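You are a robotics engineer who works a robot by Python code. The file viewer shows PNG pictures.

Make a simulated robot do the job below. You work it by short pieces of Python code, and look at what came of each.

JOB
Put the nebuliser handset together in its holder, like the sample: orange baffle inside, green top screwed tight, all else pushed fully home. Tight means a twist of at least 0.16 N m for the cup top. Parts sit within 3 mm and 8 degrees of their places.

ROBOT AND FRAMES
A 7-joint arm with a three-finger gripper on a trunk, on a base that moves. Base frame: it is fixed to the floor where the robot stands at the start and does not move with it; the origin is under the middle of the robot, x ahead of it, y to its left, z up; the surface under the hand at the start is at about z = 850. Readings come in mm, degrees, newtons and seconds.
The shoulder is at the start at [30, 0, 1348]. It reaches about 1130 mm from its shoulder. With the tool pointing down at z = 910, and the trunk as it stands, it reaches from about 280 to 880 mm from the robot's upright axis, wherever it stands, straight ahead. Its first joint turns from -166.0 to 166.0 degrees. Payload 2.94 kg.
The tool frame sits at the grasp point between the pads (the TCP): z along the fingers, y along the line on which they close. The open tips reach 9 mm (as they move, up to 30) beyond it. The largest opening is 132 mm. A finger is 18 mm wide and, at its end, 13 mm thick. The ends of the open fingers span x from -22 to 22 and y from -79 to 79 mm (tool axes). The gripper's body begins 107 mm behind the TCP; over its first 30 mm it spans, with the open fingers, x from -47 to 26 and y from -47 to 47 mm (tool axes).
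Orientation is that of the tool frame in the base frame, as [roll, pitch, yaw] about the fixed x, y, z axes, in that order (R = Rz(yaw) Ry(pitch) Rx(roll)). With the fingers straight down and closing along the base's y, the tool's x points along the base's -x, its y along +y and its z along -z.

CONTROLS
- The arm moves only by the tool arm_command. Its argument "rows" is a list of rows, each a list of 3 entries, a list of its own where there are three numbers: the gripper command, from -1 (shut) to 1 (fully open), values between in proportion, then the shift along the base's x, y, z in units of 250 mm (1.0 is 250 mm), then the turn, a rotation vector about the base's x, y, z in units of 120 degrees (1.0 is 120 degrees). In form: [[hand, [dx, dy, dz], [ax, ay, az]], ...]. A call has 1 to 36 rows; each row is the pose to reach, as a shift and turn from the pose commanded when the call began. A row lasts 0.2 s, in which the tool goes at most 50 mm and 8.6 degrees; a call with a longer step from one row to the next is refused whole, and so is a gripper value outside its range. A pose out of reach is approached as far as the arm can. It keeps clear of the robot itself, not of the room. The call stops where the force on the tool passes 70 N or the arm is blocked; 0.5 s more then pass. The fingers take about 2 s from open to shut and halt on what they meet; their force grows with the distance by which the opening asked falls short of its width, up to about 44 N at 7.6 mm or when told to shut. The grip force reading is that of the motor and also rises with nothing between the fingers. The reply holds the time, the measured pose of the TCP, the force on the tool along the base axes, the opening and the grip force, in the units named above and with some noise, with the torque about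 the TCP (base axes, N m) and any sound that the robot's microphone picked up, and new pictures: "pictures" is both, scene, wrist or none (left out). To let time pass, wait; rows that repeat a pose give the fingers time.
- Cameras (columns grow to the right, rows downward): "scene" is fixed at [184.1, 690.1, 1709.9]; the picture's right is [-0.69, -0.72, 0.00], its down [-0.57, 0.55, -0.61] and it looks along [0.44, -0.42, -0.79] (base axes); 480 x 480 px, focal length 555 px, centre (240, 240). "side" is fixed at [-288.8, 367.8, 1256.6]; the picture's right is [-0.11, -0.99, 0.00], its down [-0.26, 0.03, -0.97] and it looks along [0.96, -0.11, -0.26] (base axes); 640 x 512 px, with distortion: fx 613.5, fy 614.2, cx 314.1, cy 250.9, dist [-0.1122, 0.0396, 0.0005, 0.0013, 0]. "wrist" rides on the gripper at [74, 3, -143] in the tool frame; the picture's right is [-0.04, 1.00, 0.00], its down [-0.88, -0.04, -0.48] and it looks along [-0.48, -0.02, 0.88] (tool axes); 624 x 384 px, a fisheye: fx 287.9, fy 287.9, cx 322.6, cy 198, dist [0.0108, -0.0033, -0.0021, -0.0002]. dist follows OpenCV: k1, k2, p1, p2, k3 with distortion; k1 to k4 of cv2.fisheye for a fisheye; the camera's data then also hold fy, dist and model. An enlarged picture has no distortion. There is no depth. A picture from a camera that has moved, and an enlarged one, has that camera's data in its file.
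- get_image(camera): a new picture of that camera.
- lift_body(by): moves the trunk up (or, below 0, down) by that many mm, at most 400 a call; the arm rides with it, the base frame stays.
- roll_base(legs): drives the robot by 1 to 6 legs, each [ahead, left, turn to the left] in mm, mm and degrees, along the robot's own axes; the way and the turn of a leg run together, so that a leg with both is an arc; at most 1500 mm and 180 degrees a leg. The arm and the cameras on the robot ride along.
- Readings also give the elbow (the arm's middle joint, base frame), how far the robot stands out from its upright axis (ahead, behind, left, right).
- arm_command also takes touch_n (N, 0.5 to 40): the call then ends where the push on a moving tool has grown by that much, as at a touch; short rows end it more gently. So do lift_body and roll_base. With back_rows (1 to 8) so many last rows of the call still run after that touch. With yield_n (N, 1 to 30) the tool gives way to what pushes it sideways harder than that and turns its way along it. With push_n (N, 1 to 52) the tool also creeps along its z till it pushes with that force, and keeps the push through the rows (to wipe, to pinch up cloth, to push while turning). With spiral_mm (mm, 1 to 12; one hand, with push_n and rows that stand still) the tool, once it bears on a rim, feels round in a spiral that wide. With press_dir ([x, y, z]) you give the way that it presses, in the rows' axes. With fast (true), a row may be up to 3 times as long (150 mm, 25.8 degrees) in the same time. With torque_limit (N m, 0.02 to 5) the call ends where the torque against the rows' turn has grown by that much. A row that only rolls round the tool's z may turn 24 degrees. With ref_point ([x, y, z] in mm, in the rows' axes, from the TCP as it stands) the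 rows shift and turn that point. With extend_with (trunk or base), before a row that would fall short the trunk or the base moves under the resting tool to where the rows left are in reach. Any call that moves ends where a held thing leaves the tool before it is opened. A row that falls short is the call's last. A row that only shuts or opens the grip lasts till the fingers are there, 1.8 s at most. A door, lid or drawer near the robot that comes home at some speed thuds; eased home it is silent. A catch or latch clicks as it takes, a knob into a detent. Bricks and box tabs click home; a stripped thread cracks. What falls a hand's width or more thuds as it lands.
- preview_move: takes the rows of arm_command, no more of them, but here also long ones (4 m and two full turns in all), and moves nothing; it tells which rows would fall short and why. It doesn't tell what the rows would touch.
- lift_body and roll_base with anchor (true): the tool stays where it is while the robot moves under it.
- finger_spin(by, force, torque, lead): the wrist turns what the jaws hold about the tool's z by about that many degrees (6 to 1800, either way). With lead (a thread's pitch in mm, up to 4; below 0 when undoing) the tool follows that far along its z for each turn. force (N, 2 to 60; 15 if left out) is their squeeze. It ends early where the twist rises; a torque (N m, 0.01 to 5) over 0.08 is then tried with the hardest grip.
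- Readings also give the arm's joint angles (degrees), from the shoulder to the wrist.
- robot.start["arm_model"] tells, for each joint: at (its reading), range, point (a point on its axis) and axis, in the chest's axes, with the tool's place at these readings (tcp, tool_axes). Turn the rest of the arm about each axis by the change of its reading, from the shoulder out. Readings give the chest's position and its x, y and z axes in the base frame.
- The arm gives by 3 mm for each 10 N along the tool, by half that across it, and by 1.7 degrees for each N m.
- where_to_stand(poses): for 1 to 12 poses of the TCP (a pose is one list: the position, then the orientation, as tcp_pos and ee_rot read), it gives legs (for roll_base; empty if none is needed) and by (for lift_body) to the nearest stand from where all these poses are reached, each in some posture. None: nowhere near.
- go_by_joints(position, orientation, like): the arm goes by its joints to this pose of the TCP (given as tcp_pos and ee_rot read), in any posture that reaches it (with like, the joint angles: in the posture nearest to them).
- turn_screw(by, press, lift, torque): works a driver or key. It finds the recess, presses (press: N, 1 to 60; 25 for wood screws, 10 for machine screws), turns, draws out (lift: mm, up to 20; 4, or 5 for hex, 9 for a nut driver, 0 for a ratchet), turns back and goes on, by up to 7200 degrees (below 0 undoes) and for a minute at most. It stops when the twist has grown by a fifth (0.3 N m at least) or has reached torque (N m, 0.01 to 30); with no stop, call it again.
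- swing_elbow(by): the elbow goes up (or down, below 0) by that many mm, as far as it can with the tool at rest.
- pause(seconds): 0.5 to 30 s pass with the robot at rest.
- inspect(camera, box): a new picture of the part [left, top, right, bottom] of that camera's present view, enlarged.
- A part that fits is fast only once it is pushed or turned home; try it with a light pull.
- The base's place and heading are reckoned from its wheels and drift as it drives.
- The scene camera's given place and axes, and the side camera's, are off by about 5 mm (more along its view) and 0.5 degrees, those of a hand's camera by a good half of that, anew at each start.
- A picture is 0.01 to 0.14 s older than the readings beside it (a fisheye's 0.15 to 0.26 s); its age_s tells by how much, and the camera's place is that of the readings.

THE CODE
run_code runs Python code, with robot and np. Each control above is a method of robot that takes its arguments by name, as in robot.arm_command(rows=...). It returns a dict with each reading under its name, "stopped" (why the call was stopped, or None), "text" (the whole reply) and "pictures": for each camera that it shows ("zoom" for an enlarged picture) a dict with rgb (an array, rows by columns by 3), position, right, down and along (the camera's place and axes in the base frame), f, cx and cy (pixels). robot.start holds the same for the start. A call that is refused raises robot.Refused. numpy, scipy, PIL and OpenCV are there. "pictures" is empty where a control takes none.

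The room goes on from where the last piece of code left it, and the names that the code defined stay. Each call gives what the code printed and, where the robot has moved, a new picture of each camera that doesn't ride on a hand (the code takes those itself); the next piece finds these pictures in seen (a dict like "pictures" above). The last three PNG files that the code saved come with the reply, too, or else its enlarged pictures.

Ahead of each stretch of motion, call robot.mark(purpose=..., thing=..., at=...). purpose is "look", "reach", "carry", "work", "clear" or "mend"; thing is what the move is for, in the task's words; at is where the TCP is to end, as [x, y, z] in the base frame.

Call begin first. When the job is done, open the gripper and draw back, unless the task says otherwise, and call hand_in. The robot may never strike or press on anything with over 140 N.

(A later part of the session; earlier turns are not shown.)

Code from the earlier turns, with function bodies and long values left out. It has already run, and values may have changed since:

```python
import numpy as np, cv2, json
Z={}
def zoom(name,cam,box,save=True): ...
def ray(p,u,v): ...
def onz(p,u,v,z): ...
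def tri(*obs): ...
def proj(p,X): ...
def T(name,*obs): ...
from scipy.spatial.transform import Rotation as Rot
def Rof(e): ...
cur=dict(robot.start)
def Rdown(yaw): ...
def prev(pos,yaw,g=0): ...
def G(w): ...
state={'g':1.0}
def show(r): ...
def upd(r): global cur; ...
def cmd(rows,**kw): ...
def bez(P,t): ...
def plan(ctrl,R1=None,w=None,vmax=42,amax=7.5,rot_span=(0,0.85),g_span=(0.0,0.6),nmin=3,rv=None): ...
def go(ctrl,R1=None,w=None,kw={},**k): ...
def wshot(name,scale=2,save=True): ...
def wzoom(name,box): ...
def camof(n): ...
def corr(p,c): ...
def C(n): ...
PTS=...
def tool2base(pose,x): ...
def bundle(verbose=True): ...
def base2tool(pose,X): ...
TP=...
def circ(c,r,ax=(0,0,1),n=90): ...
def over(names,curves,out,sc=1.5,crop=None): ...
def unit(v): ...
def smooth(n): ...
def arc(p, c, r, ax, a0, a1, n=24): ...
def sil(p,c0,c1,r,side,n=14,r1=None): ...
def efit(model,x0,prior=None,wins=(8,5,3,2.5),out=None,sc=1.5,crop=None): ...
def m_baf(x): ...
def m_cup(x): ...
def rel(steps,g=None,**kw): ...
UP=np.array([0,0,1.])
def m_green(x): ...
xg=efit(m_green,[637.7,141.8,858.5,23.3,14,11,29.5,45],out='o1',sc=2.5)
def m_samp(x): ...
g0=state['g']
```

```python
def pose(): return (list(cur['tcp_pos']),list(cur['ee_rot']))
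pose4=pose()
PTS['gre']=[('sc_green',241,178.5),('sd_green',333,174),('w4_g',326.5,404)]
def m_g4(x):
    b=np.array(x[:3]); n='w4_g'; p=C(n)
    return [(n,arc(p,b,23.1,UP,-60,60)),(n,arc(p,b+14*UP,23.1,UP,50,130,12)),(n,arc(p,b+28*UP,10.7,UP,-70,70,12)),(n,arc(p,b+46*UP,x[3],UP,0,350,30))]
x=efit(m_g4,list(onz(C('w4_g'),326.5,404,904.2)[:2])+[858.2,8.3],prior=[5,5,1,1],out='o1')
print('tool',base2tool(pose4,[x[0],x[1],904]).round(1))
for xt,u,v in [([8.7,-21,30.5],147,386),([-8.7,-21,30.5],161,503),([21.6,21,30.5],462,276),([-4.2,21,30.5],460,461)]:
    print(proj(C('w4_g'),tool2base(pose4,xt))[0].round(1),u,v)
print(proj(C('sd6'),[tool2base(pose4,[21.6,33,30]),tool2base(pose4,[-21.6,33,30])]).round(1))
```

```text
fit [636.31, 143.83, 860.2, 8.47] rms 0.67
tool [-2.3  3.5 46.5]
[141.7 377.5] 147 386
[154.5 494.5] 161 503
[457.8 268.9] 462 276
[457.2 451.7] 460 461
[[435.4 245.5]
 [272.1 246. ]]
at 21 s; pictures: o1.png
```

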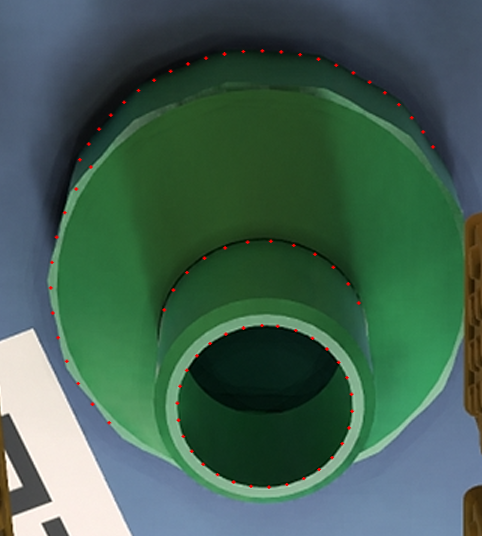

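```python
Es=[]
for k,p in Z.items():
    if k[0]=='w':
        ps=(p['tcp'],p['rot']); Ri=Rof(p['rot']).inv()
        Es.append(np.r_[base2tool(ps,p['position']),Ri.apply(p['right']),Ri.apply(p['down']),Ri.apply(p['along'])])
Es=np.array(Es); print(Es[:,:3].round(1).tolist()); E=Es.mean(0); print(E.round(3))
def tie(p):
    ps=(p['tcp'],p['rot']); R=Rof(p['rot'])
    p['position']=tool2base(ps,E[:3]); p['right']=R.apply(E[3:6]); p['down']=R.apply(E[6:9]); p['along']=R.apply(E[9:12]); return p
for k,p in Z.items():
    if k[0]=='w': tie(p)
def wzoom(name,box,save=True):
    p=zoom(name,'wrist',box,save); p['tcp']=list(cur['tcp_pos']); p['rot']=list(cur['ee_rot']); return tie(p)
TP+=[('w4_g',pose4,[8.7,-21.1,30.5],147,386),('w4_g',pose4,[-8.7,-21.1,30.5],161,503),('w4_g',pose4,[21.6,21.1,30.5],462,276),('w4_g',pose4,[-4.2,21.1,30.5],460,461),
     ('sd6',pose4,[0,31,30],351,253)]
PTS['h1t'].append(('w3_baf',458,65)); PTS['h1b'].append(('w3_baf',450,42)); PTS['h2t'].append(('w3_baf',106,171)); PTS['h3t'].append(('w3_baf',523,329))
XP=bundle()
x=efit(m_g4,list(onz(C('w4_g'),326.5,404,906)[:2])+[860,8.4],prior=[5,5,1,1])
print('tool',base2tool(pose4,[x[0],x[1],x[2]+46]).round(1))
```

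```text
[[74.9, 4.1, -142.5], [74.9, 4.1, -142.5], [74.9, 4.1, -142.5], [74.9, 4.1, -142.5], [74.4, 4.2, -142.1], [74.4, 4.2, -142.1], [74.4, 4.2, -142.1], [74.4, 4.2, -142.1], [74.4, 4.2, -142.1], [75.2, 3.2, -142.5], [75.3, 3.2, -142.3], [73.8, 4.3, -142.8], [73.8, 4.3, -142.8]]
[ 7.46130e+01  4.02400e+00 -1.42361e+02 -4.20000e-02  9.99000e-01
 -0.00000e+00 -8.79000e-01 -3.70000e-02 -4.76000e-01 -4.76000e-01
 -2.00000e-02  8.79000e-01]
{'w': [-0.35, -2.63, -4.78, 0.15, 0.14, 0.19], 'sc': [1.62, 3.5, -3.48, -0.16, 0.06, -0.55], 'sd': [-0.63, 0.73, 0.74, 0.06, -0.11, -0.1]} cost 16.925584257074007
pose err [[0.1, 0.44, 0.15, -0.07, 0.04, -0.04], [-0.06, -0.66, -0.27, 0.14, -0.01, -0.01], [0.08, 0.15, -0.0, -0.05, 0.01, 0.07], [-0.05, -0.07, -0.01, 0.01, -0.01, -0.0]]
noz [530.6 371.6 916.4]
h1t [503.8 392.5 879.4]
h1b [504.  392.6 861.3]
h2t [517.1 340.  879.3]
h3t [544.7 402.7 879.4]
h3b [544.2 403.6 862.5]
baf [499.5 557.3 902.2]
Ttop [603.6 473.1 914.2]
pur [690.3 415.5 874.7]
gre [637.  142.2 906.2]
spur [ 713.4  217.2 1003.4]
sh1 [686.2 238.3 879.5]
sh2 [699.6 185.4 879.1]
  res ([8.7, -21, 30.5], 'sd1', array([-3.4,  0.7]))
  res ([0, 31, 30], 'sd6', array([ 1.7, -2.6]))
fit [636.88, 142.47, 860.36, 8.46] rms 0.77
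tool [-1.   2.8 44.1]
at 21 s; pictures: none, as the robot has not moved
```

```python
r=go([[637.2,142.3,935],[637.2,142.3,920]],Rdown(265),w=32,vmax=12)
r=cmd([[G(13),[0,0,0],[0,0,0]]])
wzoom('w5_g',[262,115,382,235])
zoom('sd7','side',[335,265,441,350])
```

```text
t 21.8 pos [635.5, 142.1, 920.2] rot [179.8, 0.1, -95.1] F [0.4, 0.1, -0.6] Tq [-0.01, -0.05, 0.02] open 31.7 gf 0.1 stopped None
    joint angles: [-13.1, 44.5, 27.9, 79.1, 0.4, 28.3, -72.1] | joints allow a turn about the tool's z of: [240.0, -100.0]
t 23.0 pos [636.1, 143.1, 918.5] rot [179.7, 0.0, -95.1] F [0.5, 0.0, 0.4] Tq [0.01, -0.01, -0.01] open 19.9 gf 36.9 stopped None
    mean force: [0.12, 0.21, 0.04] | joint angles: [-13.1, 44.7, 27.8, 79.1, 0.2, 28.4, -71.9] | joints allow a turn about the tool's z of: [240.0, -100.0]
at 23 s; pictures: scene, side, w5_g.png, sd7.png
```

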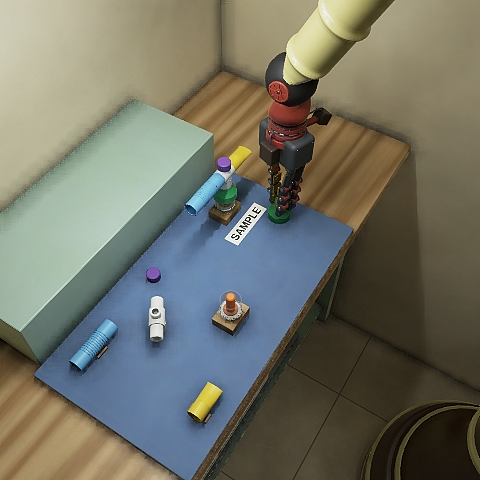

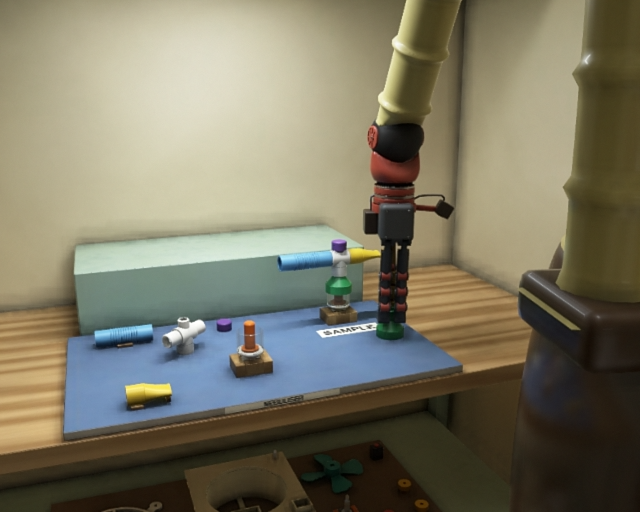

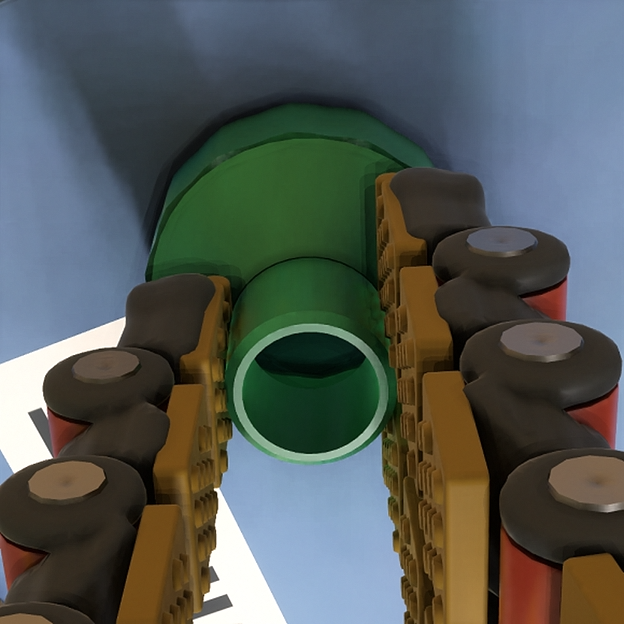

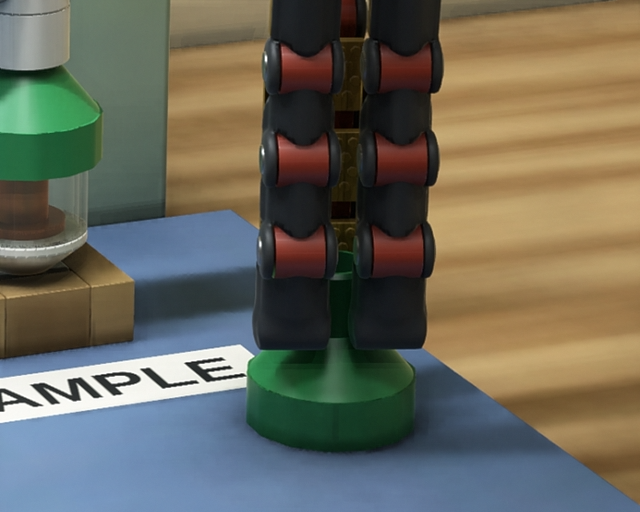

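```python
robot.mark(purpose='carry',thing='green top',at=[530.6,371.6,976])
r=go([[636,143,1030],[580,260,1040],[530.6,371.6,1060],[530.6,371.6,986]],Rdown(5),vmax=32,rot_span=(0.08,0.92),amax=8.3)
wzoom('w6_g',[262,95,382,215])
zoom('sd8','side',[200,290,306,375])
zoom('sc8','scene',[190,260,270,340])
```

```text
t 27.2 pos [529.9, 373.5, 986.8] rot [180.0, -0.1, 5.1] F [0.2, -0.3, 0.1] Tq [0.01, -0.02, 0.0] open 19.9 gf 37.0 stopped None
    joint angles: [-36.7, 37.4, 27.2, 82.4, 0.1, 32.6, -148.5] | joints allow a turn about the tool's z of: [320.0, -20.0]
at 27 s; pictures: scene, side, w6_g.png, sd8.png, sc8.png
```

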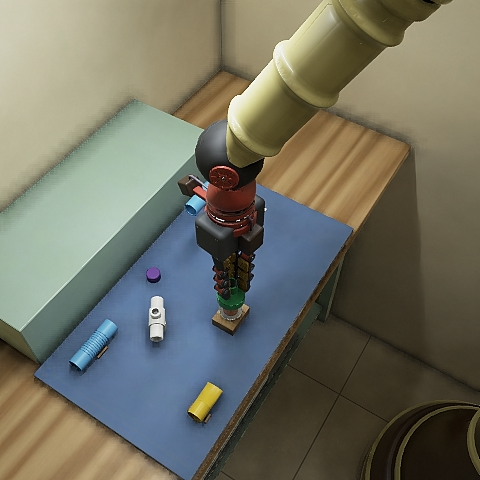

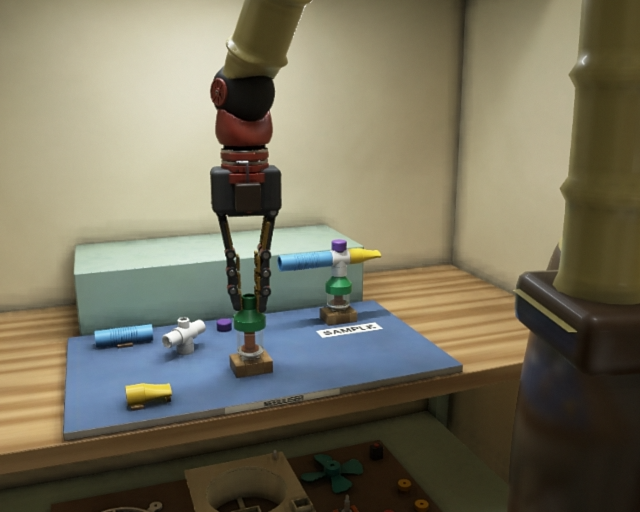

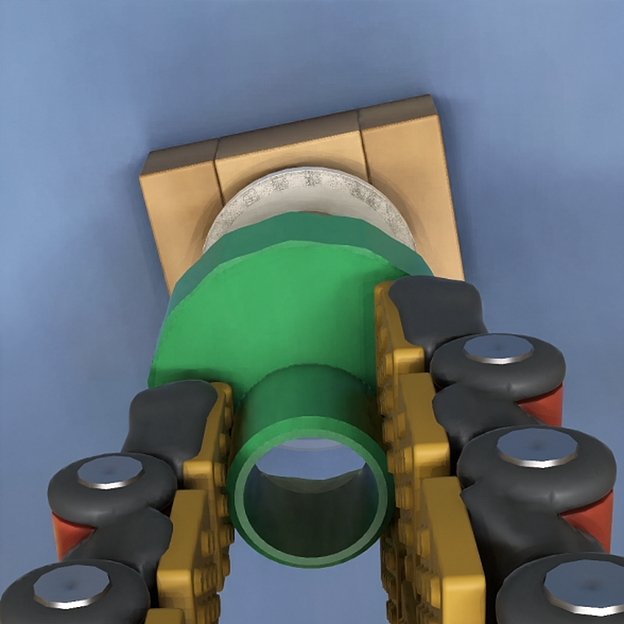

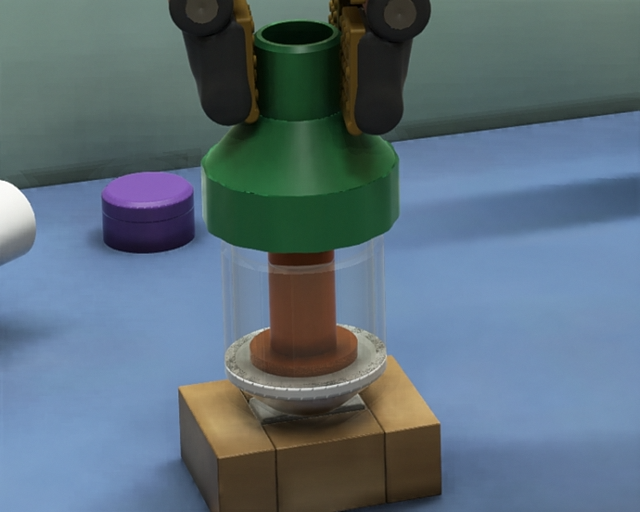

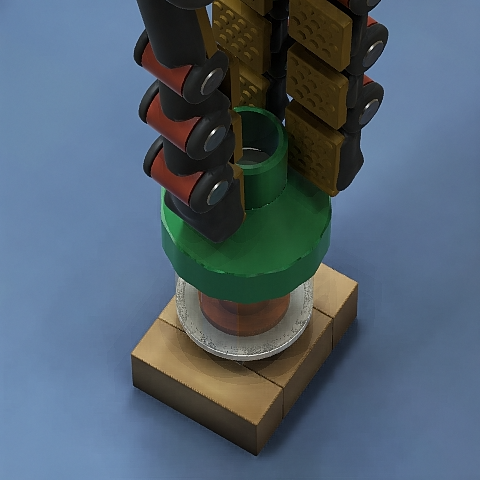

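```python
def mk_green(sd,sc,neck=True):
    def m(x):
        b=np.array(x[:3]); ax=unit([np.radians(x[3]),np.radians(x[4]),1]); o=[]
        p=C(sd); o+=[(sd,arc(p,b,23.1,ax,-75,75)),(sd,arc(p,b+14*ax,23.1,ax,-75,75)),(sd,sil(p,b+2*ax,b+12*ax,23.1,1,6)),(sd,sil(p,b+2*ax,b+12*ax,23.1,-1,6))]
        if neck: o+=[(sd,arc(p,b+46*ax,8.45,ax,0,350,20))]
        p=C(sc); o+=[(sc,arc(p,b,23.1,ax,-80,80)),(sc,arc(p,b+14*ax,23.1,ax,-75,100))]
        if neck: o+=[(sc,arc(p,b+46*ax,8.45,ax,0,170,12))]
        return o
    return m
xg=efit(mk_green('sd8','sc8'),[530,372.5,928.7,0,0],prior=[5,5,5,4,4],out='o1',sc=2)
def mk_cup(sd,sc):
    def m(x):
        b=np.array(x[:3]); o=[]
        p=C(sd); o+=[(sd,arc(p,b-2*UP,19.4,UP,-70,70,16)),(sd,sil(p,b+8*UP,b+18*UP,19.4,1,8)),(sd,sil(p,b+8*UP,b+18*UP,19.4,-1,8)),(sd,arc(p,b,19.4,UP,75,125,8)),(sd,arc(p,b,19.4,UP,-125,-75,8))]
        p=C(sc); o+=[(sc,arc(p,b-2*UP,19.4,UP,-85,85))]
        return o
    return m
xc=efit(mk_cup('sd8','sc8'),[530.6,371.6,892],prior=[5,5,1],out='o2',sc=2)
p=C('w6_g')
for u,v,z in ((438,114,879.4),(139,176,879.4)): print(onz(p,u,v,z).round(1))
print(XP['h3t'],XP['h3t']+XP['h2t']-XP['h1t'])
print('neck in tool',base2tool(pose(),onz(p,308.5,497,cur['tcp_pos'][2]-12.2)).round(1))
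```

```text
fit [530.42, 371.34, 928.64, -0.45, 0.16] rms 0.68
fit [531.01, 371.68, 891.89] rms 0.7
[558.5 351.9 879.4]
[545.4 404.3 879.4]
[544.74997667 402.74282688 879.43110077] [558.04469694 350.22910637 879.35633271]
neck in tool [ 0.3  0.2 12.2]
at 27 s; pictures: o1.png, o2.png
```

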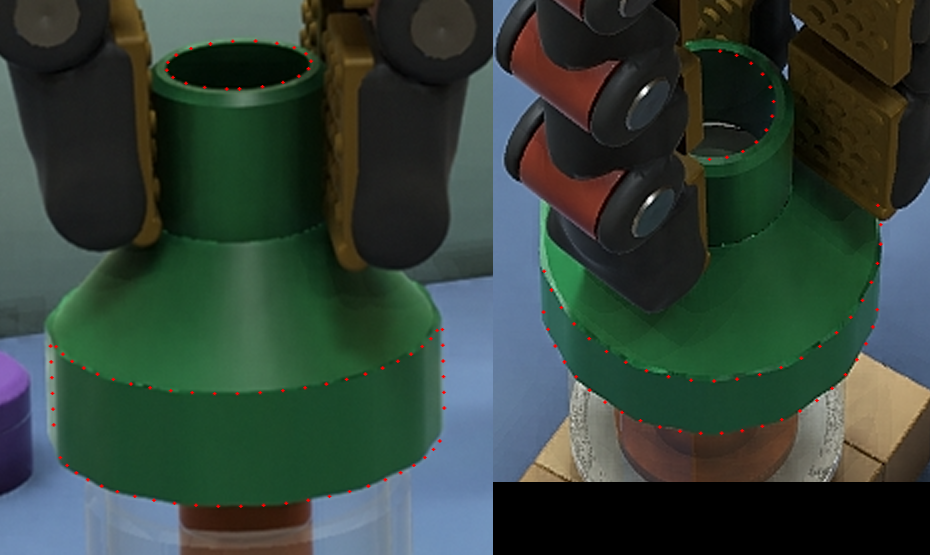

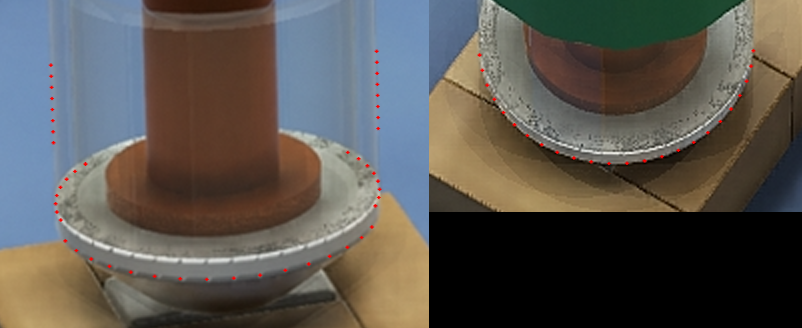

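```python
r=rel([[0.5,0.1,-z] for z in (3,6,8,10,11.5,13,14.5,16)],touch_n=4)
zoom('sd9','side',[200,290,306,375]); zoom('sc9','scene',[190,260,270,340],save=False)
xg=efit(mk_green('sd9','sc9'),[531,371.6,928.6-(986.8-cur['tcp_pos'][2]),0,0],prior=[5,5,5,4,4],out='o1',sc=2)
```

```text
t 28.9 pos [530.2, 370.2, 977.2] rot [-179.8, 0.1, 5.1] F [0.0, 0.6, -0.4] Tq [0.01, -0.05, -0.02] open 19.9 gf 37.1 stopped stopped in row 6: the force on the tool changed by as much as was asked; the commanded pose now lies on the row's line, as far along as the tool got
    joint angles: [-36.5, 38.1, 27.6, 82.2, 0.4, 31.7, -149.0] | joints allow a turn about the tool's z of: [320.0, -20.0] | stopped in row 6: the force on the tool changed by as much as was asked; the commanded pose now lies on the row's line, as far along as the tool got
fit [530.64, 370.4, 920.02, -0.57, -0.14] rms 0.82
at 29 s; pictures: scene, side, sd9.png, o1.png
```

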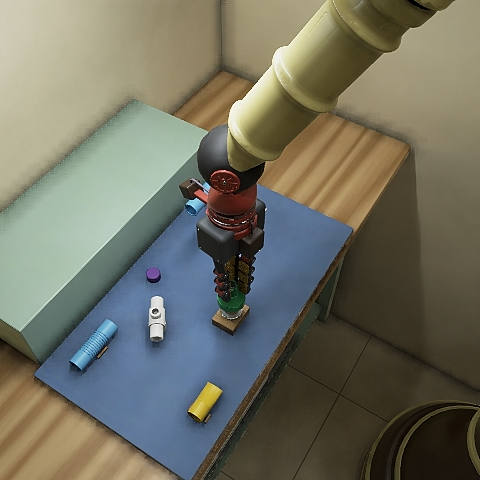

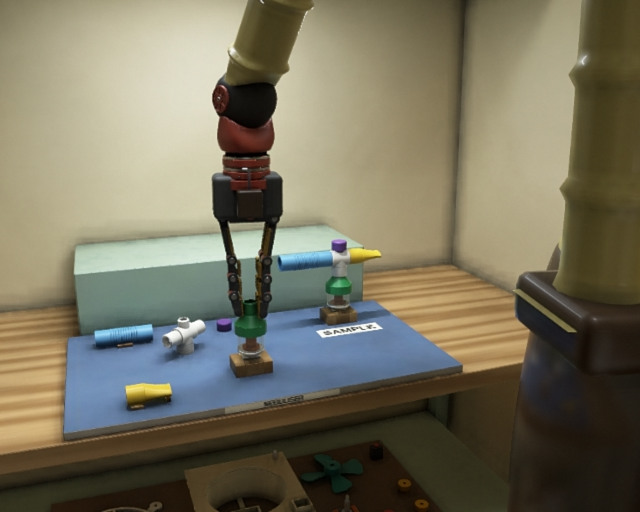

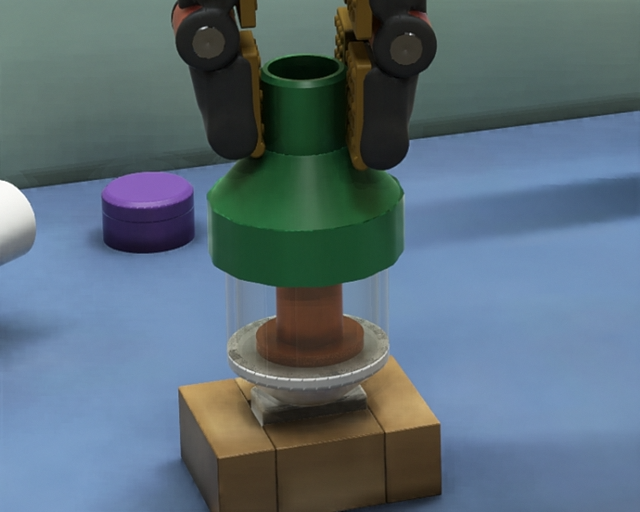

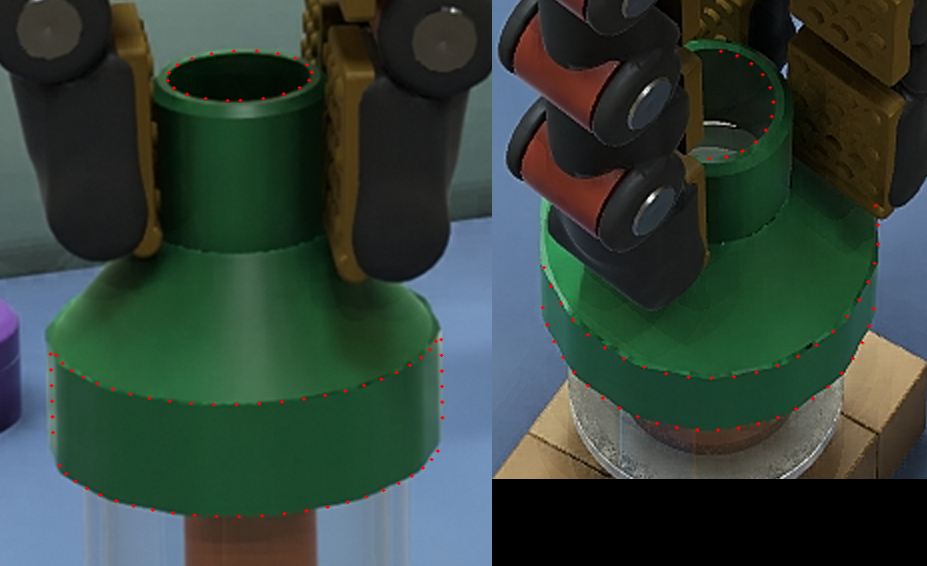

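```python
robot.mark(purpose='work',thing='green top',at=[530.6,371.6,971])
steps=[[0.3,1.2,-2.0,0,0,0]]+[[0.3,1.2,-2.5,0,0,-a] for a in (6,18,32,46,60,74,88,102,116,130,142,150)]
r=rel(steps,push_n=5,torque_limit=0.12)
zoom('sd10','side',[200,290,306,375]); zoom('sc10','scene',[190,260,270,340],save=False)
xg=efit(mk_green('sd10','sc10',False),[531,371.6,928.6-(986-cur['tcp_pos'][2]),0,0],prior=[5,5,5,1,1],out='o1',sc=2)
xc=efit(mk_cup('sd10','sc10'),[530.6,371.6,892],prior=[5,5,2])
xc=efit(mk_cup('sd9','sc9'),[530.6,371,894.4],prior=[5,5,2])
```

```text
t 31.9 pos [529.6, 372.1, 974.2] rot [-179.5, -0.1, -144.6] F [0.7, -0.9, 4.8] Tq [-0.08, -0.07, 0.06] open 19.9 gf 36.6 stopped None
    joint angles: [-36.9, 38.5, 28.4, 80.7, -0.8, 32.2, 2.3] | joints allow a turn about the tool's z of: [170.0, -170.0]
fit [531.06, 372.08, 915.79, 0.42, 0.5] rms 0.74
fit [529.97, 372.48, 894.06] rms 0.91
fit [530.01, 371.1, 896.53] rms 1.11
at 32 s; pictures: scene, side, sd10.png, o1.png
```

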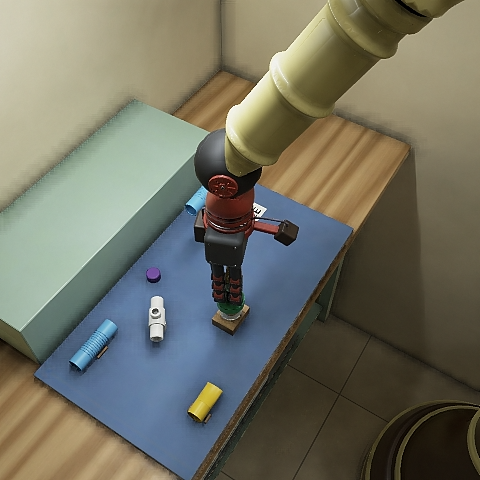

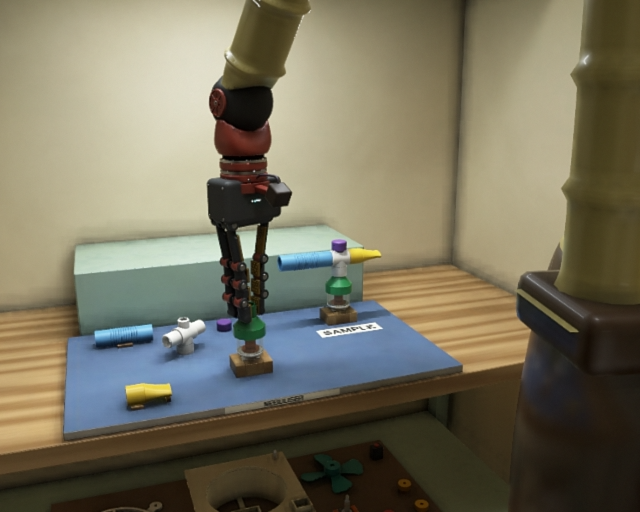

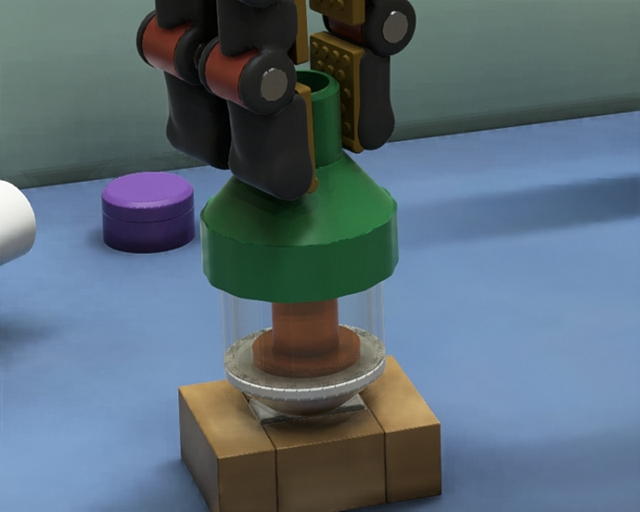

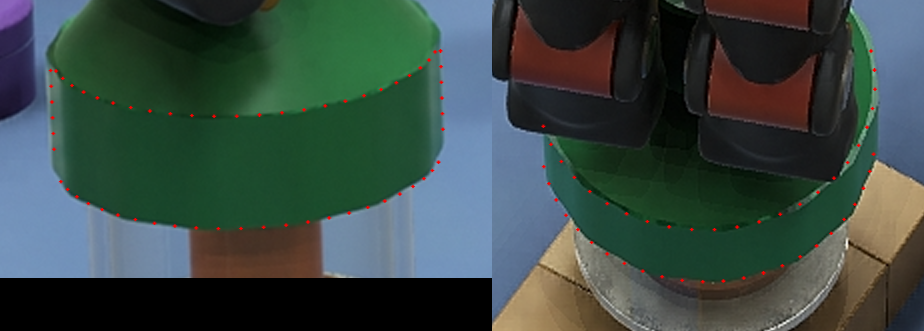

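```python
steps=[[0,0,0,0,0,-a] for a in (7,20,34,48,62,76,89,101,112,121,129,136,143,149,155)]
r=rel(steps,push_n=5,torque_limit=0.11)
zoom('sd11','side',[200,290,306,375]); zoom('sc11','scene',[190,260,270,340],save=False)
xg=efit(mk_green('sd11','sc11',False),[531,371.8,914.3,0,0],prior=[5,5,5,1,1])
```

```text
t 35.4 pos [529.2, 372.3, 972.0] rot [179.8, 0.1, 60.3] F [-1.4, -1.2, 5.0] Tq [0.0, 0.02, 0.01] open 19.9 gf 36.9 stopped None
    joint angles: [-36.7, 38.2, 29.2, 80.2, -0.3, 32.1, 156.7] | joints allow a turn about the tool's z of: [10.0, -320.0]
fit [531.24, 371.74, 914.43, 0.54, 0.31] rms 0.66
at 35 s; pictures: scene, side, sd11.png
```

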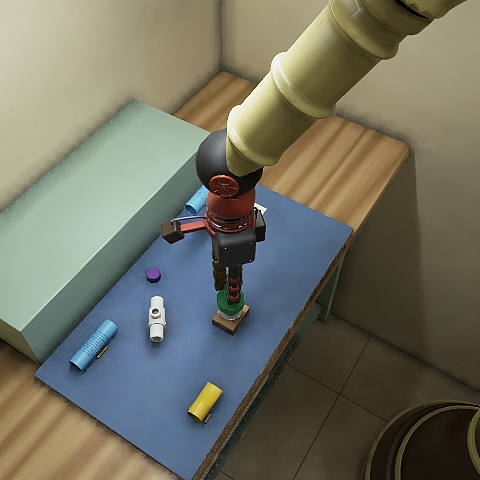

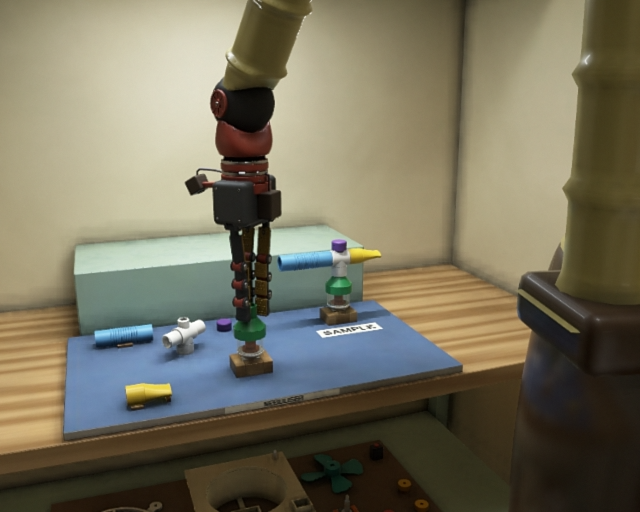

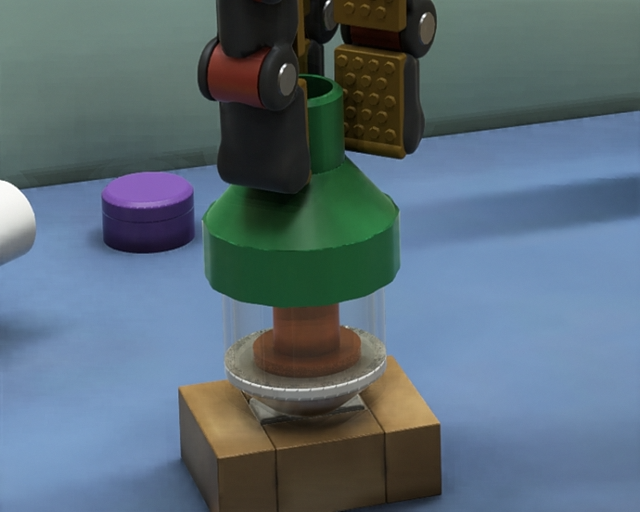

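```python
gh=G(12); go_=G(31)
rows=[[go_,[0,0,1.6/250],[0,0,0]]]+[[go_,[0.3/250,0,1.6/250],[0,0,a/120]] for a in (12,35,58,81,104,127,150,170,180-0.01)]+[[gh,[0.3/250,0,1.6/250],[0,0,(180-0.01)/120]]]
r=cmd(rows)
steps=[[0,0,0,0,0,-a] for a in np.arange(1,29)*6.0]
r=rel(steps,push_n=5,torque_limit=0.13)
zoom('sd12','side',[200,290,306,375]); zoom('sc12','scene',[190,260,270,340],save=False)
xg=efit(mk_green('sd12','sc12',False),[531,371.8,913.8,0,0],prior=[5,5,5,1,1])
```

```text
t 39.2 pos [529.3, 372.3, 971.6] rot [-179.6, -0.2, -120.0] F [1.8, -0.5, 2.6] Tq [-0.06, -0.12, 0.01] open 19.9 gf 43.4 stopped None
    joint angles: [-36.8, 37.8, 30.0, 79.7, -0.7, 32.4, -22.7] | joints allow a turn about the tool's z of: [190.0, -140.0]
t 41.4 pos [529.7, 372.7, 972.0] rot [-179.8, -0.1, -161.1] F [0.6, 0.6, 0.6] Tq [0.01, -0.06, 0.03] open 19.9 gf 43.9 stopped stopped in row 8: the torque grew by the amount asked; the commanded pose is now the measured one
    joint angles: [-36.7, 37.6, 30.3, 79.6, -0.2, 32.4, 17.9] | joints allow a turn about the tool's z of: [150.0, -190.0] | stopped in row 8: the torque grew by the amount asked; the commanded pose is now the measured one
fit [530.83, 371.67, 914.28, 0.34, 0.17] rms 0.77
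at 41 s; pictures: scene, side, sd12.png
```

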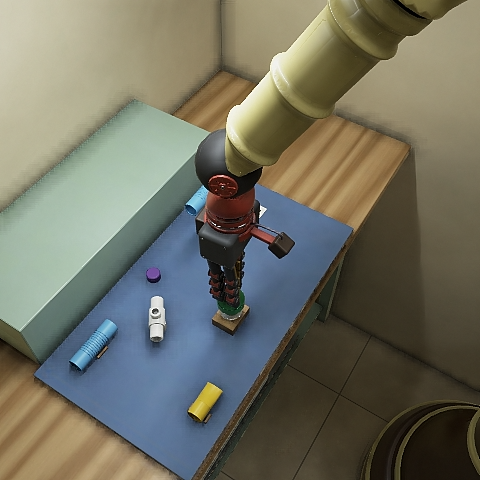

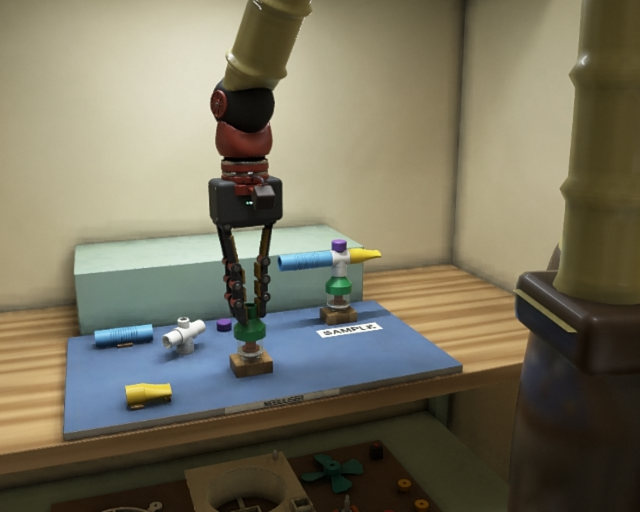

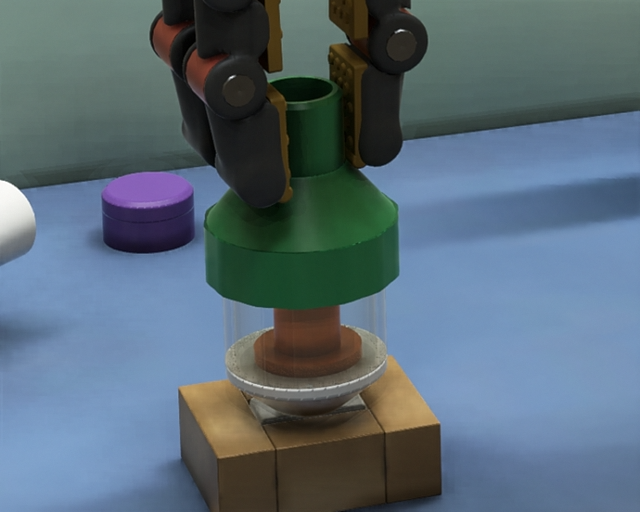

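```python
tot=0
for i in range(8):
    r=rel([[0,0,-0.8 if i==0 else 0,0,0,-a] for a in (1.5,3,4)],torque_limit=0.3)
    tot+=4
    if r['wrist_torque'][2]>=0.22 or r['stopped']: break
print([robot.get_image(camera='side').get('wrist_torque') for _ in range(4)])
```

```text
t 42.2 pos [530.2, 373.1, 972.0] rot [-179.7, -0.4, -164.4] F [0.1, 0.4, 2.6] Tq [0.02, 0.03, 0.18] open 19.9 gf 43.4 stopped None
    joint angles: [-36.7, 37.9, 30.1, 79.2, -0.3, 32.9, 21.3] | joints allow a turn about the tool's z of: [150.0, -190.0]
t 43.1 pos [529.9, 373.2, 971.9] rot [-179.6, -0.2, -168.8] F [-0.2, -1.2, 3.4] Tq [-0.1, 0.09, 0.24] open 19.9 gf 43.1 stopped None
    joint angles: [-36.8, 37.9, 30.2, 79.2, -0.5, 32.7, 25.9] | joints allow a turn about the tool's z of: [140.0, -190.0]
[None, None, None, None]
at 43 s; pictures: scene, side
```

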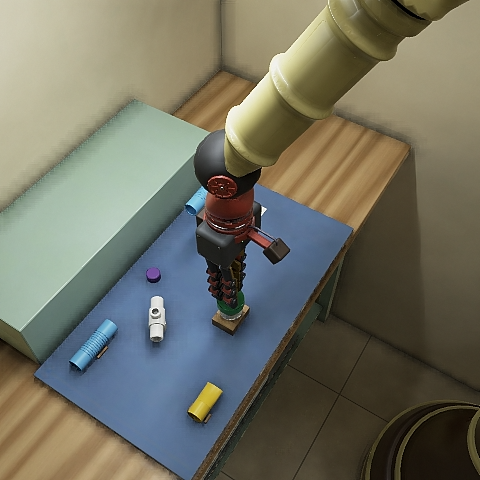

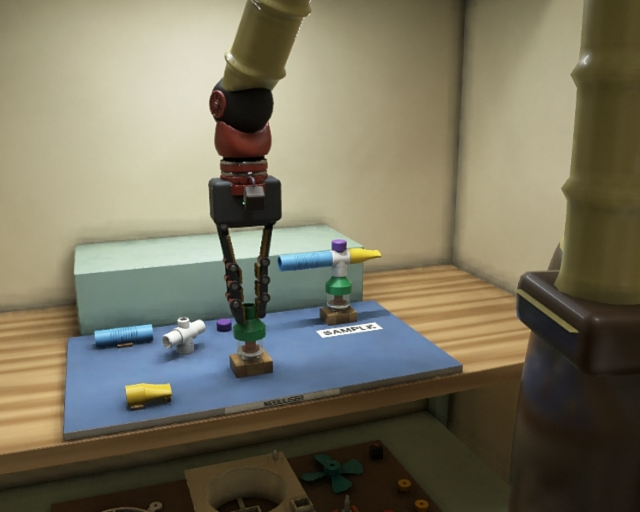

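```python
def dirv(a,e=0): a=np.radians(a);e=np.radians(e); return np.array([np.cos(a)*np.cos(e),np.sin(a)*np.cos(e),np.sin(e)])
def m_T(x):
    cx,cy,z0,yaw,za,rb,lb,ra,la,lb2,la2,zt,rt=x; d=dirv(yaw); c=np.array([cx,cy,za]); P=lambda z:np.array([cx,cy,z]); o=[]
    n='sc_T';p=C(n)
    for s in (1,-1):
        o+=[(n,sil(p,c+d*(lb+3),c+d*(la-3),ra,s,8)),(n,sil(p,c-d*(lb2+8),c-d*(la2-3),ra,s,8)),(n,sil(p,c-d*(lb2-2),c+d*(lb-2),rb,s,8))]
    o+=[(n,arc(p,c+d*lb,rb,d,-70,70,12)),(n,arc(p,c-d*(la2-1),ra,d,-60,60,12)),(n,arc(p,c-d*lb2,rb,d,30,60,5)),(n,arc(p,c+d*la,8.3,d,0,350,16)),(n,arc(p,P(zt),6,UP,0,350,16))]
    n='sd_T';p=C(n)
    for s in (1,-1):
        o+=[(n,sil(p,c+d*(lb+8),c+d*(la-3),ra,s,8)),(n,sil(p,c-d*(lb2+10),c-d*(la2-3),ra,s,8)),(n,sil(p,P(z0+2),P(z0+10),rb,s,6)),(n,sil(p,P(zt-9),P(zt-2),rt,s,6))]
    o+=[(n,arc(p,c+d*lb,rb,d,-70,70,12)),(n,arc(p,c-d*(la2-1),ra,d,-60,60,12)),(n,arc(p,c+d*la,8.3,d,0,350,16)),(n,arc(p,P(zt),6,UP,0,350,16)),(n,arc(p,P(z0),rb,UP,-70,70,16))]
    return o
xT=efit(m_T,[603.6,473.1,861.5,139,890.5,13.3,17,10.7,37,17,37,914.2,9],prior=[3,3,3,5,3,1,3,1,3,3,3,3,1],wins=(10,6,4,3,2.5),out='o1',sc=2.2)
def m_S(x):
    cx,cy,za,yaw,rb,l1,l2,lt,lm=x; d=dirv(yaw); c=np.array([cx,cy,za]); o=[]
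    for n in ('sc_s','sd_s'):
        p=C(n)
        for s in (1,-1): o+=[(n,sil(p,c+d*(lt-20),c+d*(lt-3),rb,s,8)),(n,sil(p,c+d*(l1+6),c+d*(l1+20),rb,s,8)),(n,sil(p,c-d*(l2+12),c-d*(lm-2),rb,s,8))]
        o+=[(n,arc(p,c+d*l1,rb,d,-60,60,12)),(n,arc(p,c+d*lt,11,d,0,350,16))]
    n='sd_s';p=C(n); o+=[(n,arc(p,c-d*l2,rb,d,-60,60,12)),(n,arc(p,c-d*lm,rb,d,-60,60,12))]
    return o
xS=efit(m_S,[713.8,217.2,973.5,104,13.3,16,16,106.5,40],prior=[3,3,3,5,1,3,3,4,4],wins=(10,6,4,3,2.5),out='o2',sc=1.8)
```

```text
fit [603.89, 473.22, 860.23, 140.9, 890.27, 13.44, 16.27, 10.72, 37.62, 16.0, 37.81, 914.11, 8.78] rms 0.61
fit [714.14, 216.71, 974.07, 103.99, 13.19, 15.78, 15.82, 105.22, 39.72] rms 0.62
at 43 s; pictures: o1.png, o2.png
```

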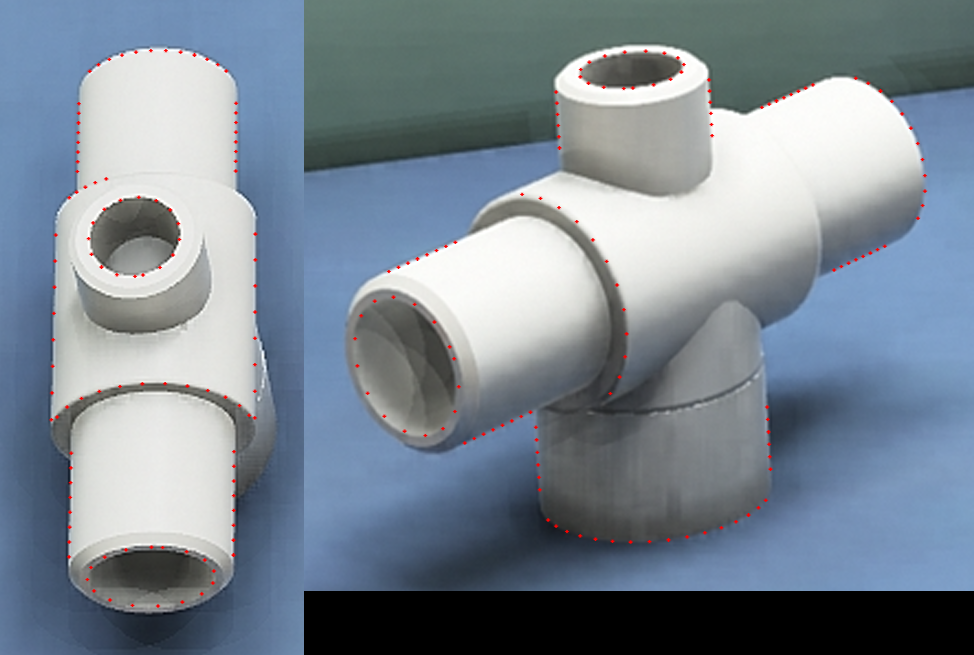

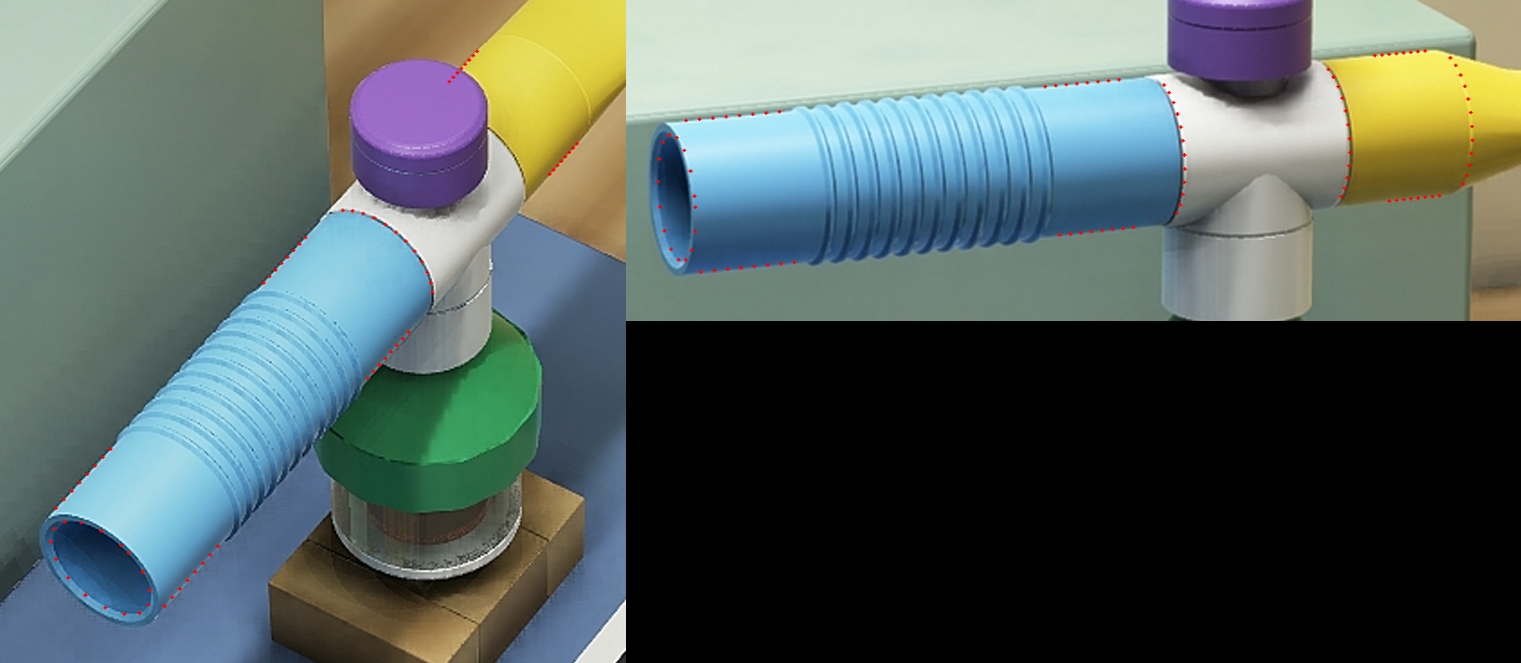

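```python
robot.mark(purpose='clear',thing='green top',at=[530.5,372,1005])
r=cmd([[G(33),[0,0,0.8/250],[0,0,0]]])
robot.mark(purpose='reach',thing='white T-piece',at=[603.9,473.2,908])
r=go([[530.3,372.5,1050],[570,425,1030],[603.9,473.2,1020],[603.9,473.2,956]],Rdown(141),w=46,vmax=28,rot_span=(0.15,0.9),g_span=(0.2,0.7))
wzoom('w7_T',[252,85,392,225])
zoom('sd13','side',[200,280,306,365]); zoom('sd13T','side',[135,280,241,365])
```

```text
t 44.1 pos [529.7, 372.9, 971.9] rot [-179.5, -0.1, -169.3] F [-0.2, -0.6, 0.3] Tq [0.04, -0.01, 0.0] open 33.0 gf 0.0 stopped None
    joint angles: [-36.7, 37.8, 30.2, 79.4, -0.4, 32.7, 26.4] | joints allow a turn about the tool's z of: [140.0, -190.0]
t 47.1 pos [606.1, 472.5, 955.8] rot [179.7, 0.0, 141.2] F [-0.4, 0.2, 0.1] Tq [-0.02, -0.02, -0.02] open 45.9 gf 0.1 stopped None
    joint angles: [-39.3, 55.3, 20.8, 58.2, 0.3, 45.2, 78.0] | joints allow a turn about the tool's z of: [90.0, -250.0]
at 47 s; pictures: scene, side, w7_T.png, sd13.png, sd13T.png
```

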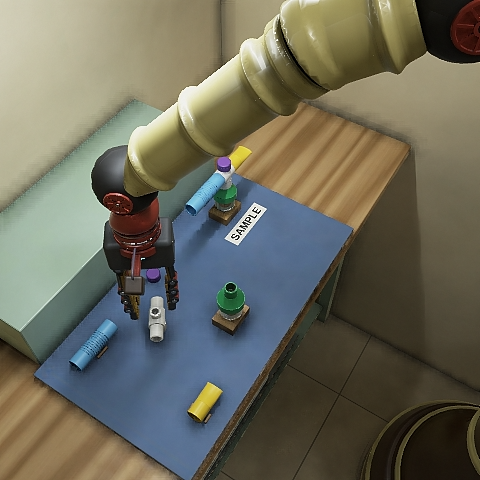

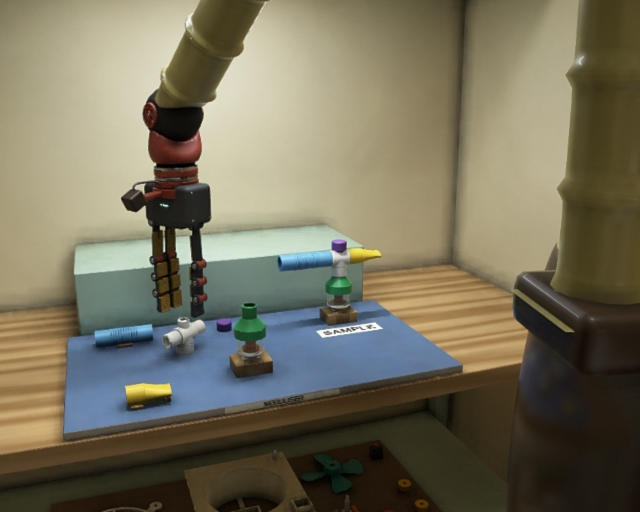

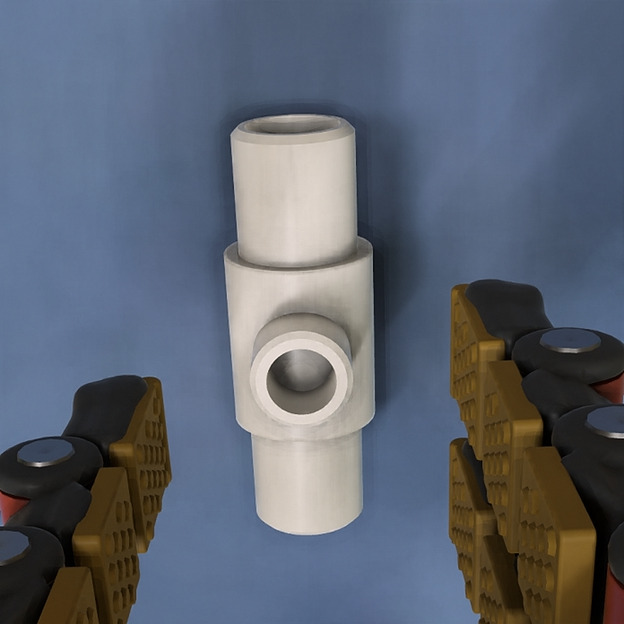

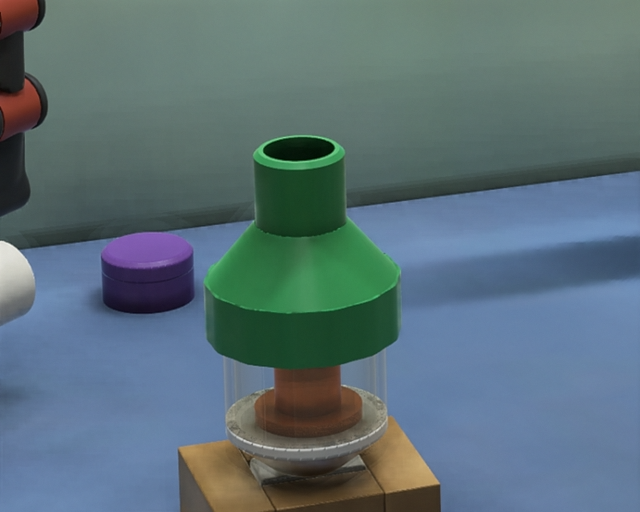

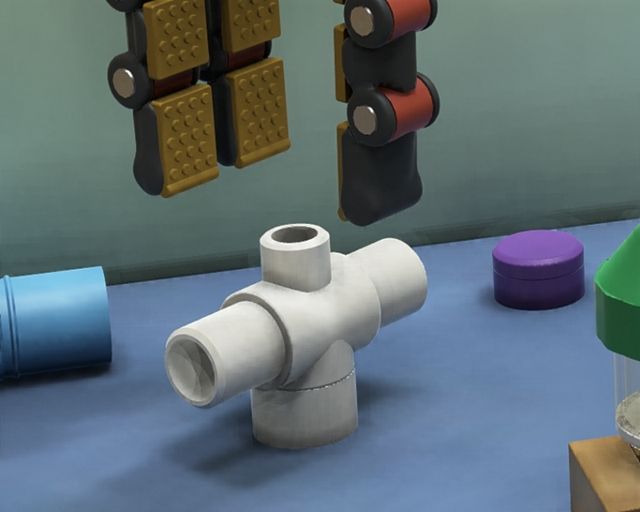

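```python
def mk_Tw(n):
    def m(x):
        c=np.array(x[:3]); d=dirv(x[3],x[4]); side=unit(np.cross(UP,d)); up=Rot.from_rotvec(d*x[5],degrees=True).apply(np.cross(d,side)); p=C(n); o=[]
        for s in (1,-1): o+=[(n,sil(p,c+d*20,c+d*35,10.7,s,8)),(n,sil(p,c-d*22,c-d*35,10.7,s,8)),(n,sil(p,c-d*14,c+d*14,13.3,s,8))]
        o+=[(n,arc(p,c+d*16,13.3,d,-60,60,12)),(n,arc(p,c-d*36.7,10.7,d,-60,60,12)),(n,arc(p,c+up*24,6,up,0,350,20))]
        return o
    return m
x0=onz(C('w7_T'),301,381,914.2)
x=efit(mk_Tw('w7_T'),[x0[0],x0[1],890.3,141,0,0],prior=[5,5,1.5,5,.1,.1],out='o1')
print('tool',base2tool(pose(),x[:3]).round(1))
zoom('sc13','scene',[190,260,270,340],save=False)
xg=efit(mk_green('sd13','sc13'),[530.8,371.6,914.2,0,0],prior=[5,5,5,3,3],out='o2',sc=2)
xc=efit(mk_cup('sd13','sc13'),[530.6,371.6,892],prior=[5,5,1])
```

```text
fit [603.56, 473.65, 890.83, 140.84, -0.04, -0.03] rms 0.41
tool [ 2.7 -1.  65. ]
fit [531.19, 371.35, 914.28, -0.08, -0.03] rms 0.58
fit [530.96, 371.48, 891.89] rms 0.72
at 47 s; pictures: o1.png, o2.png
```

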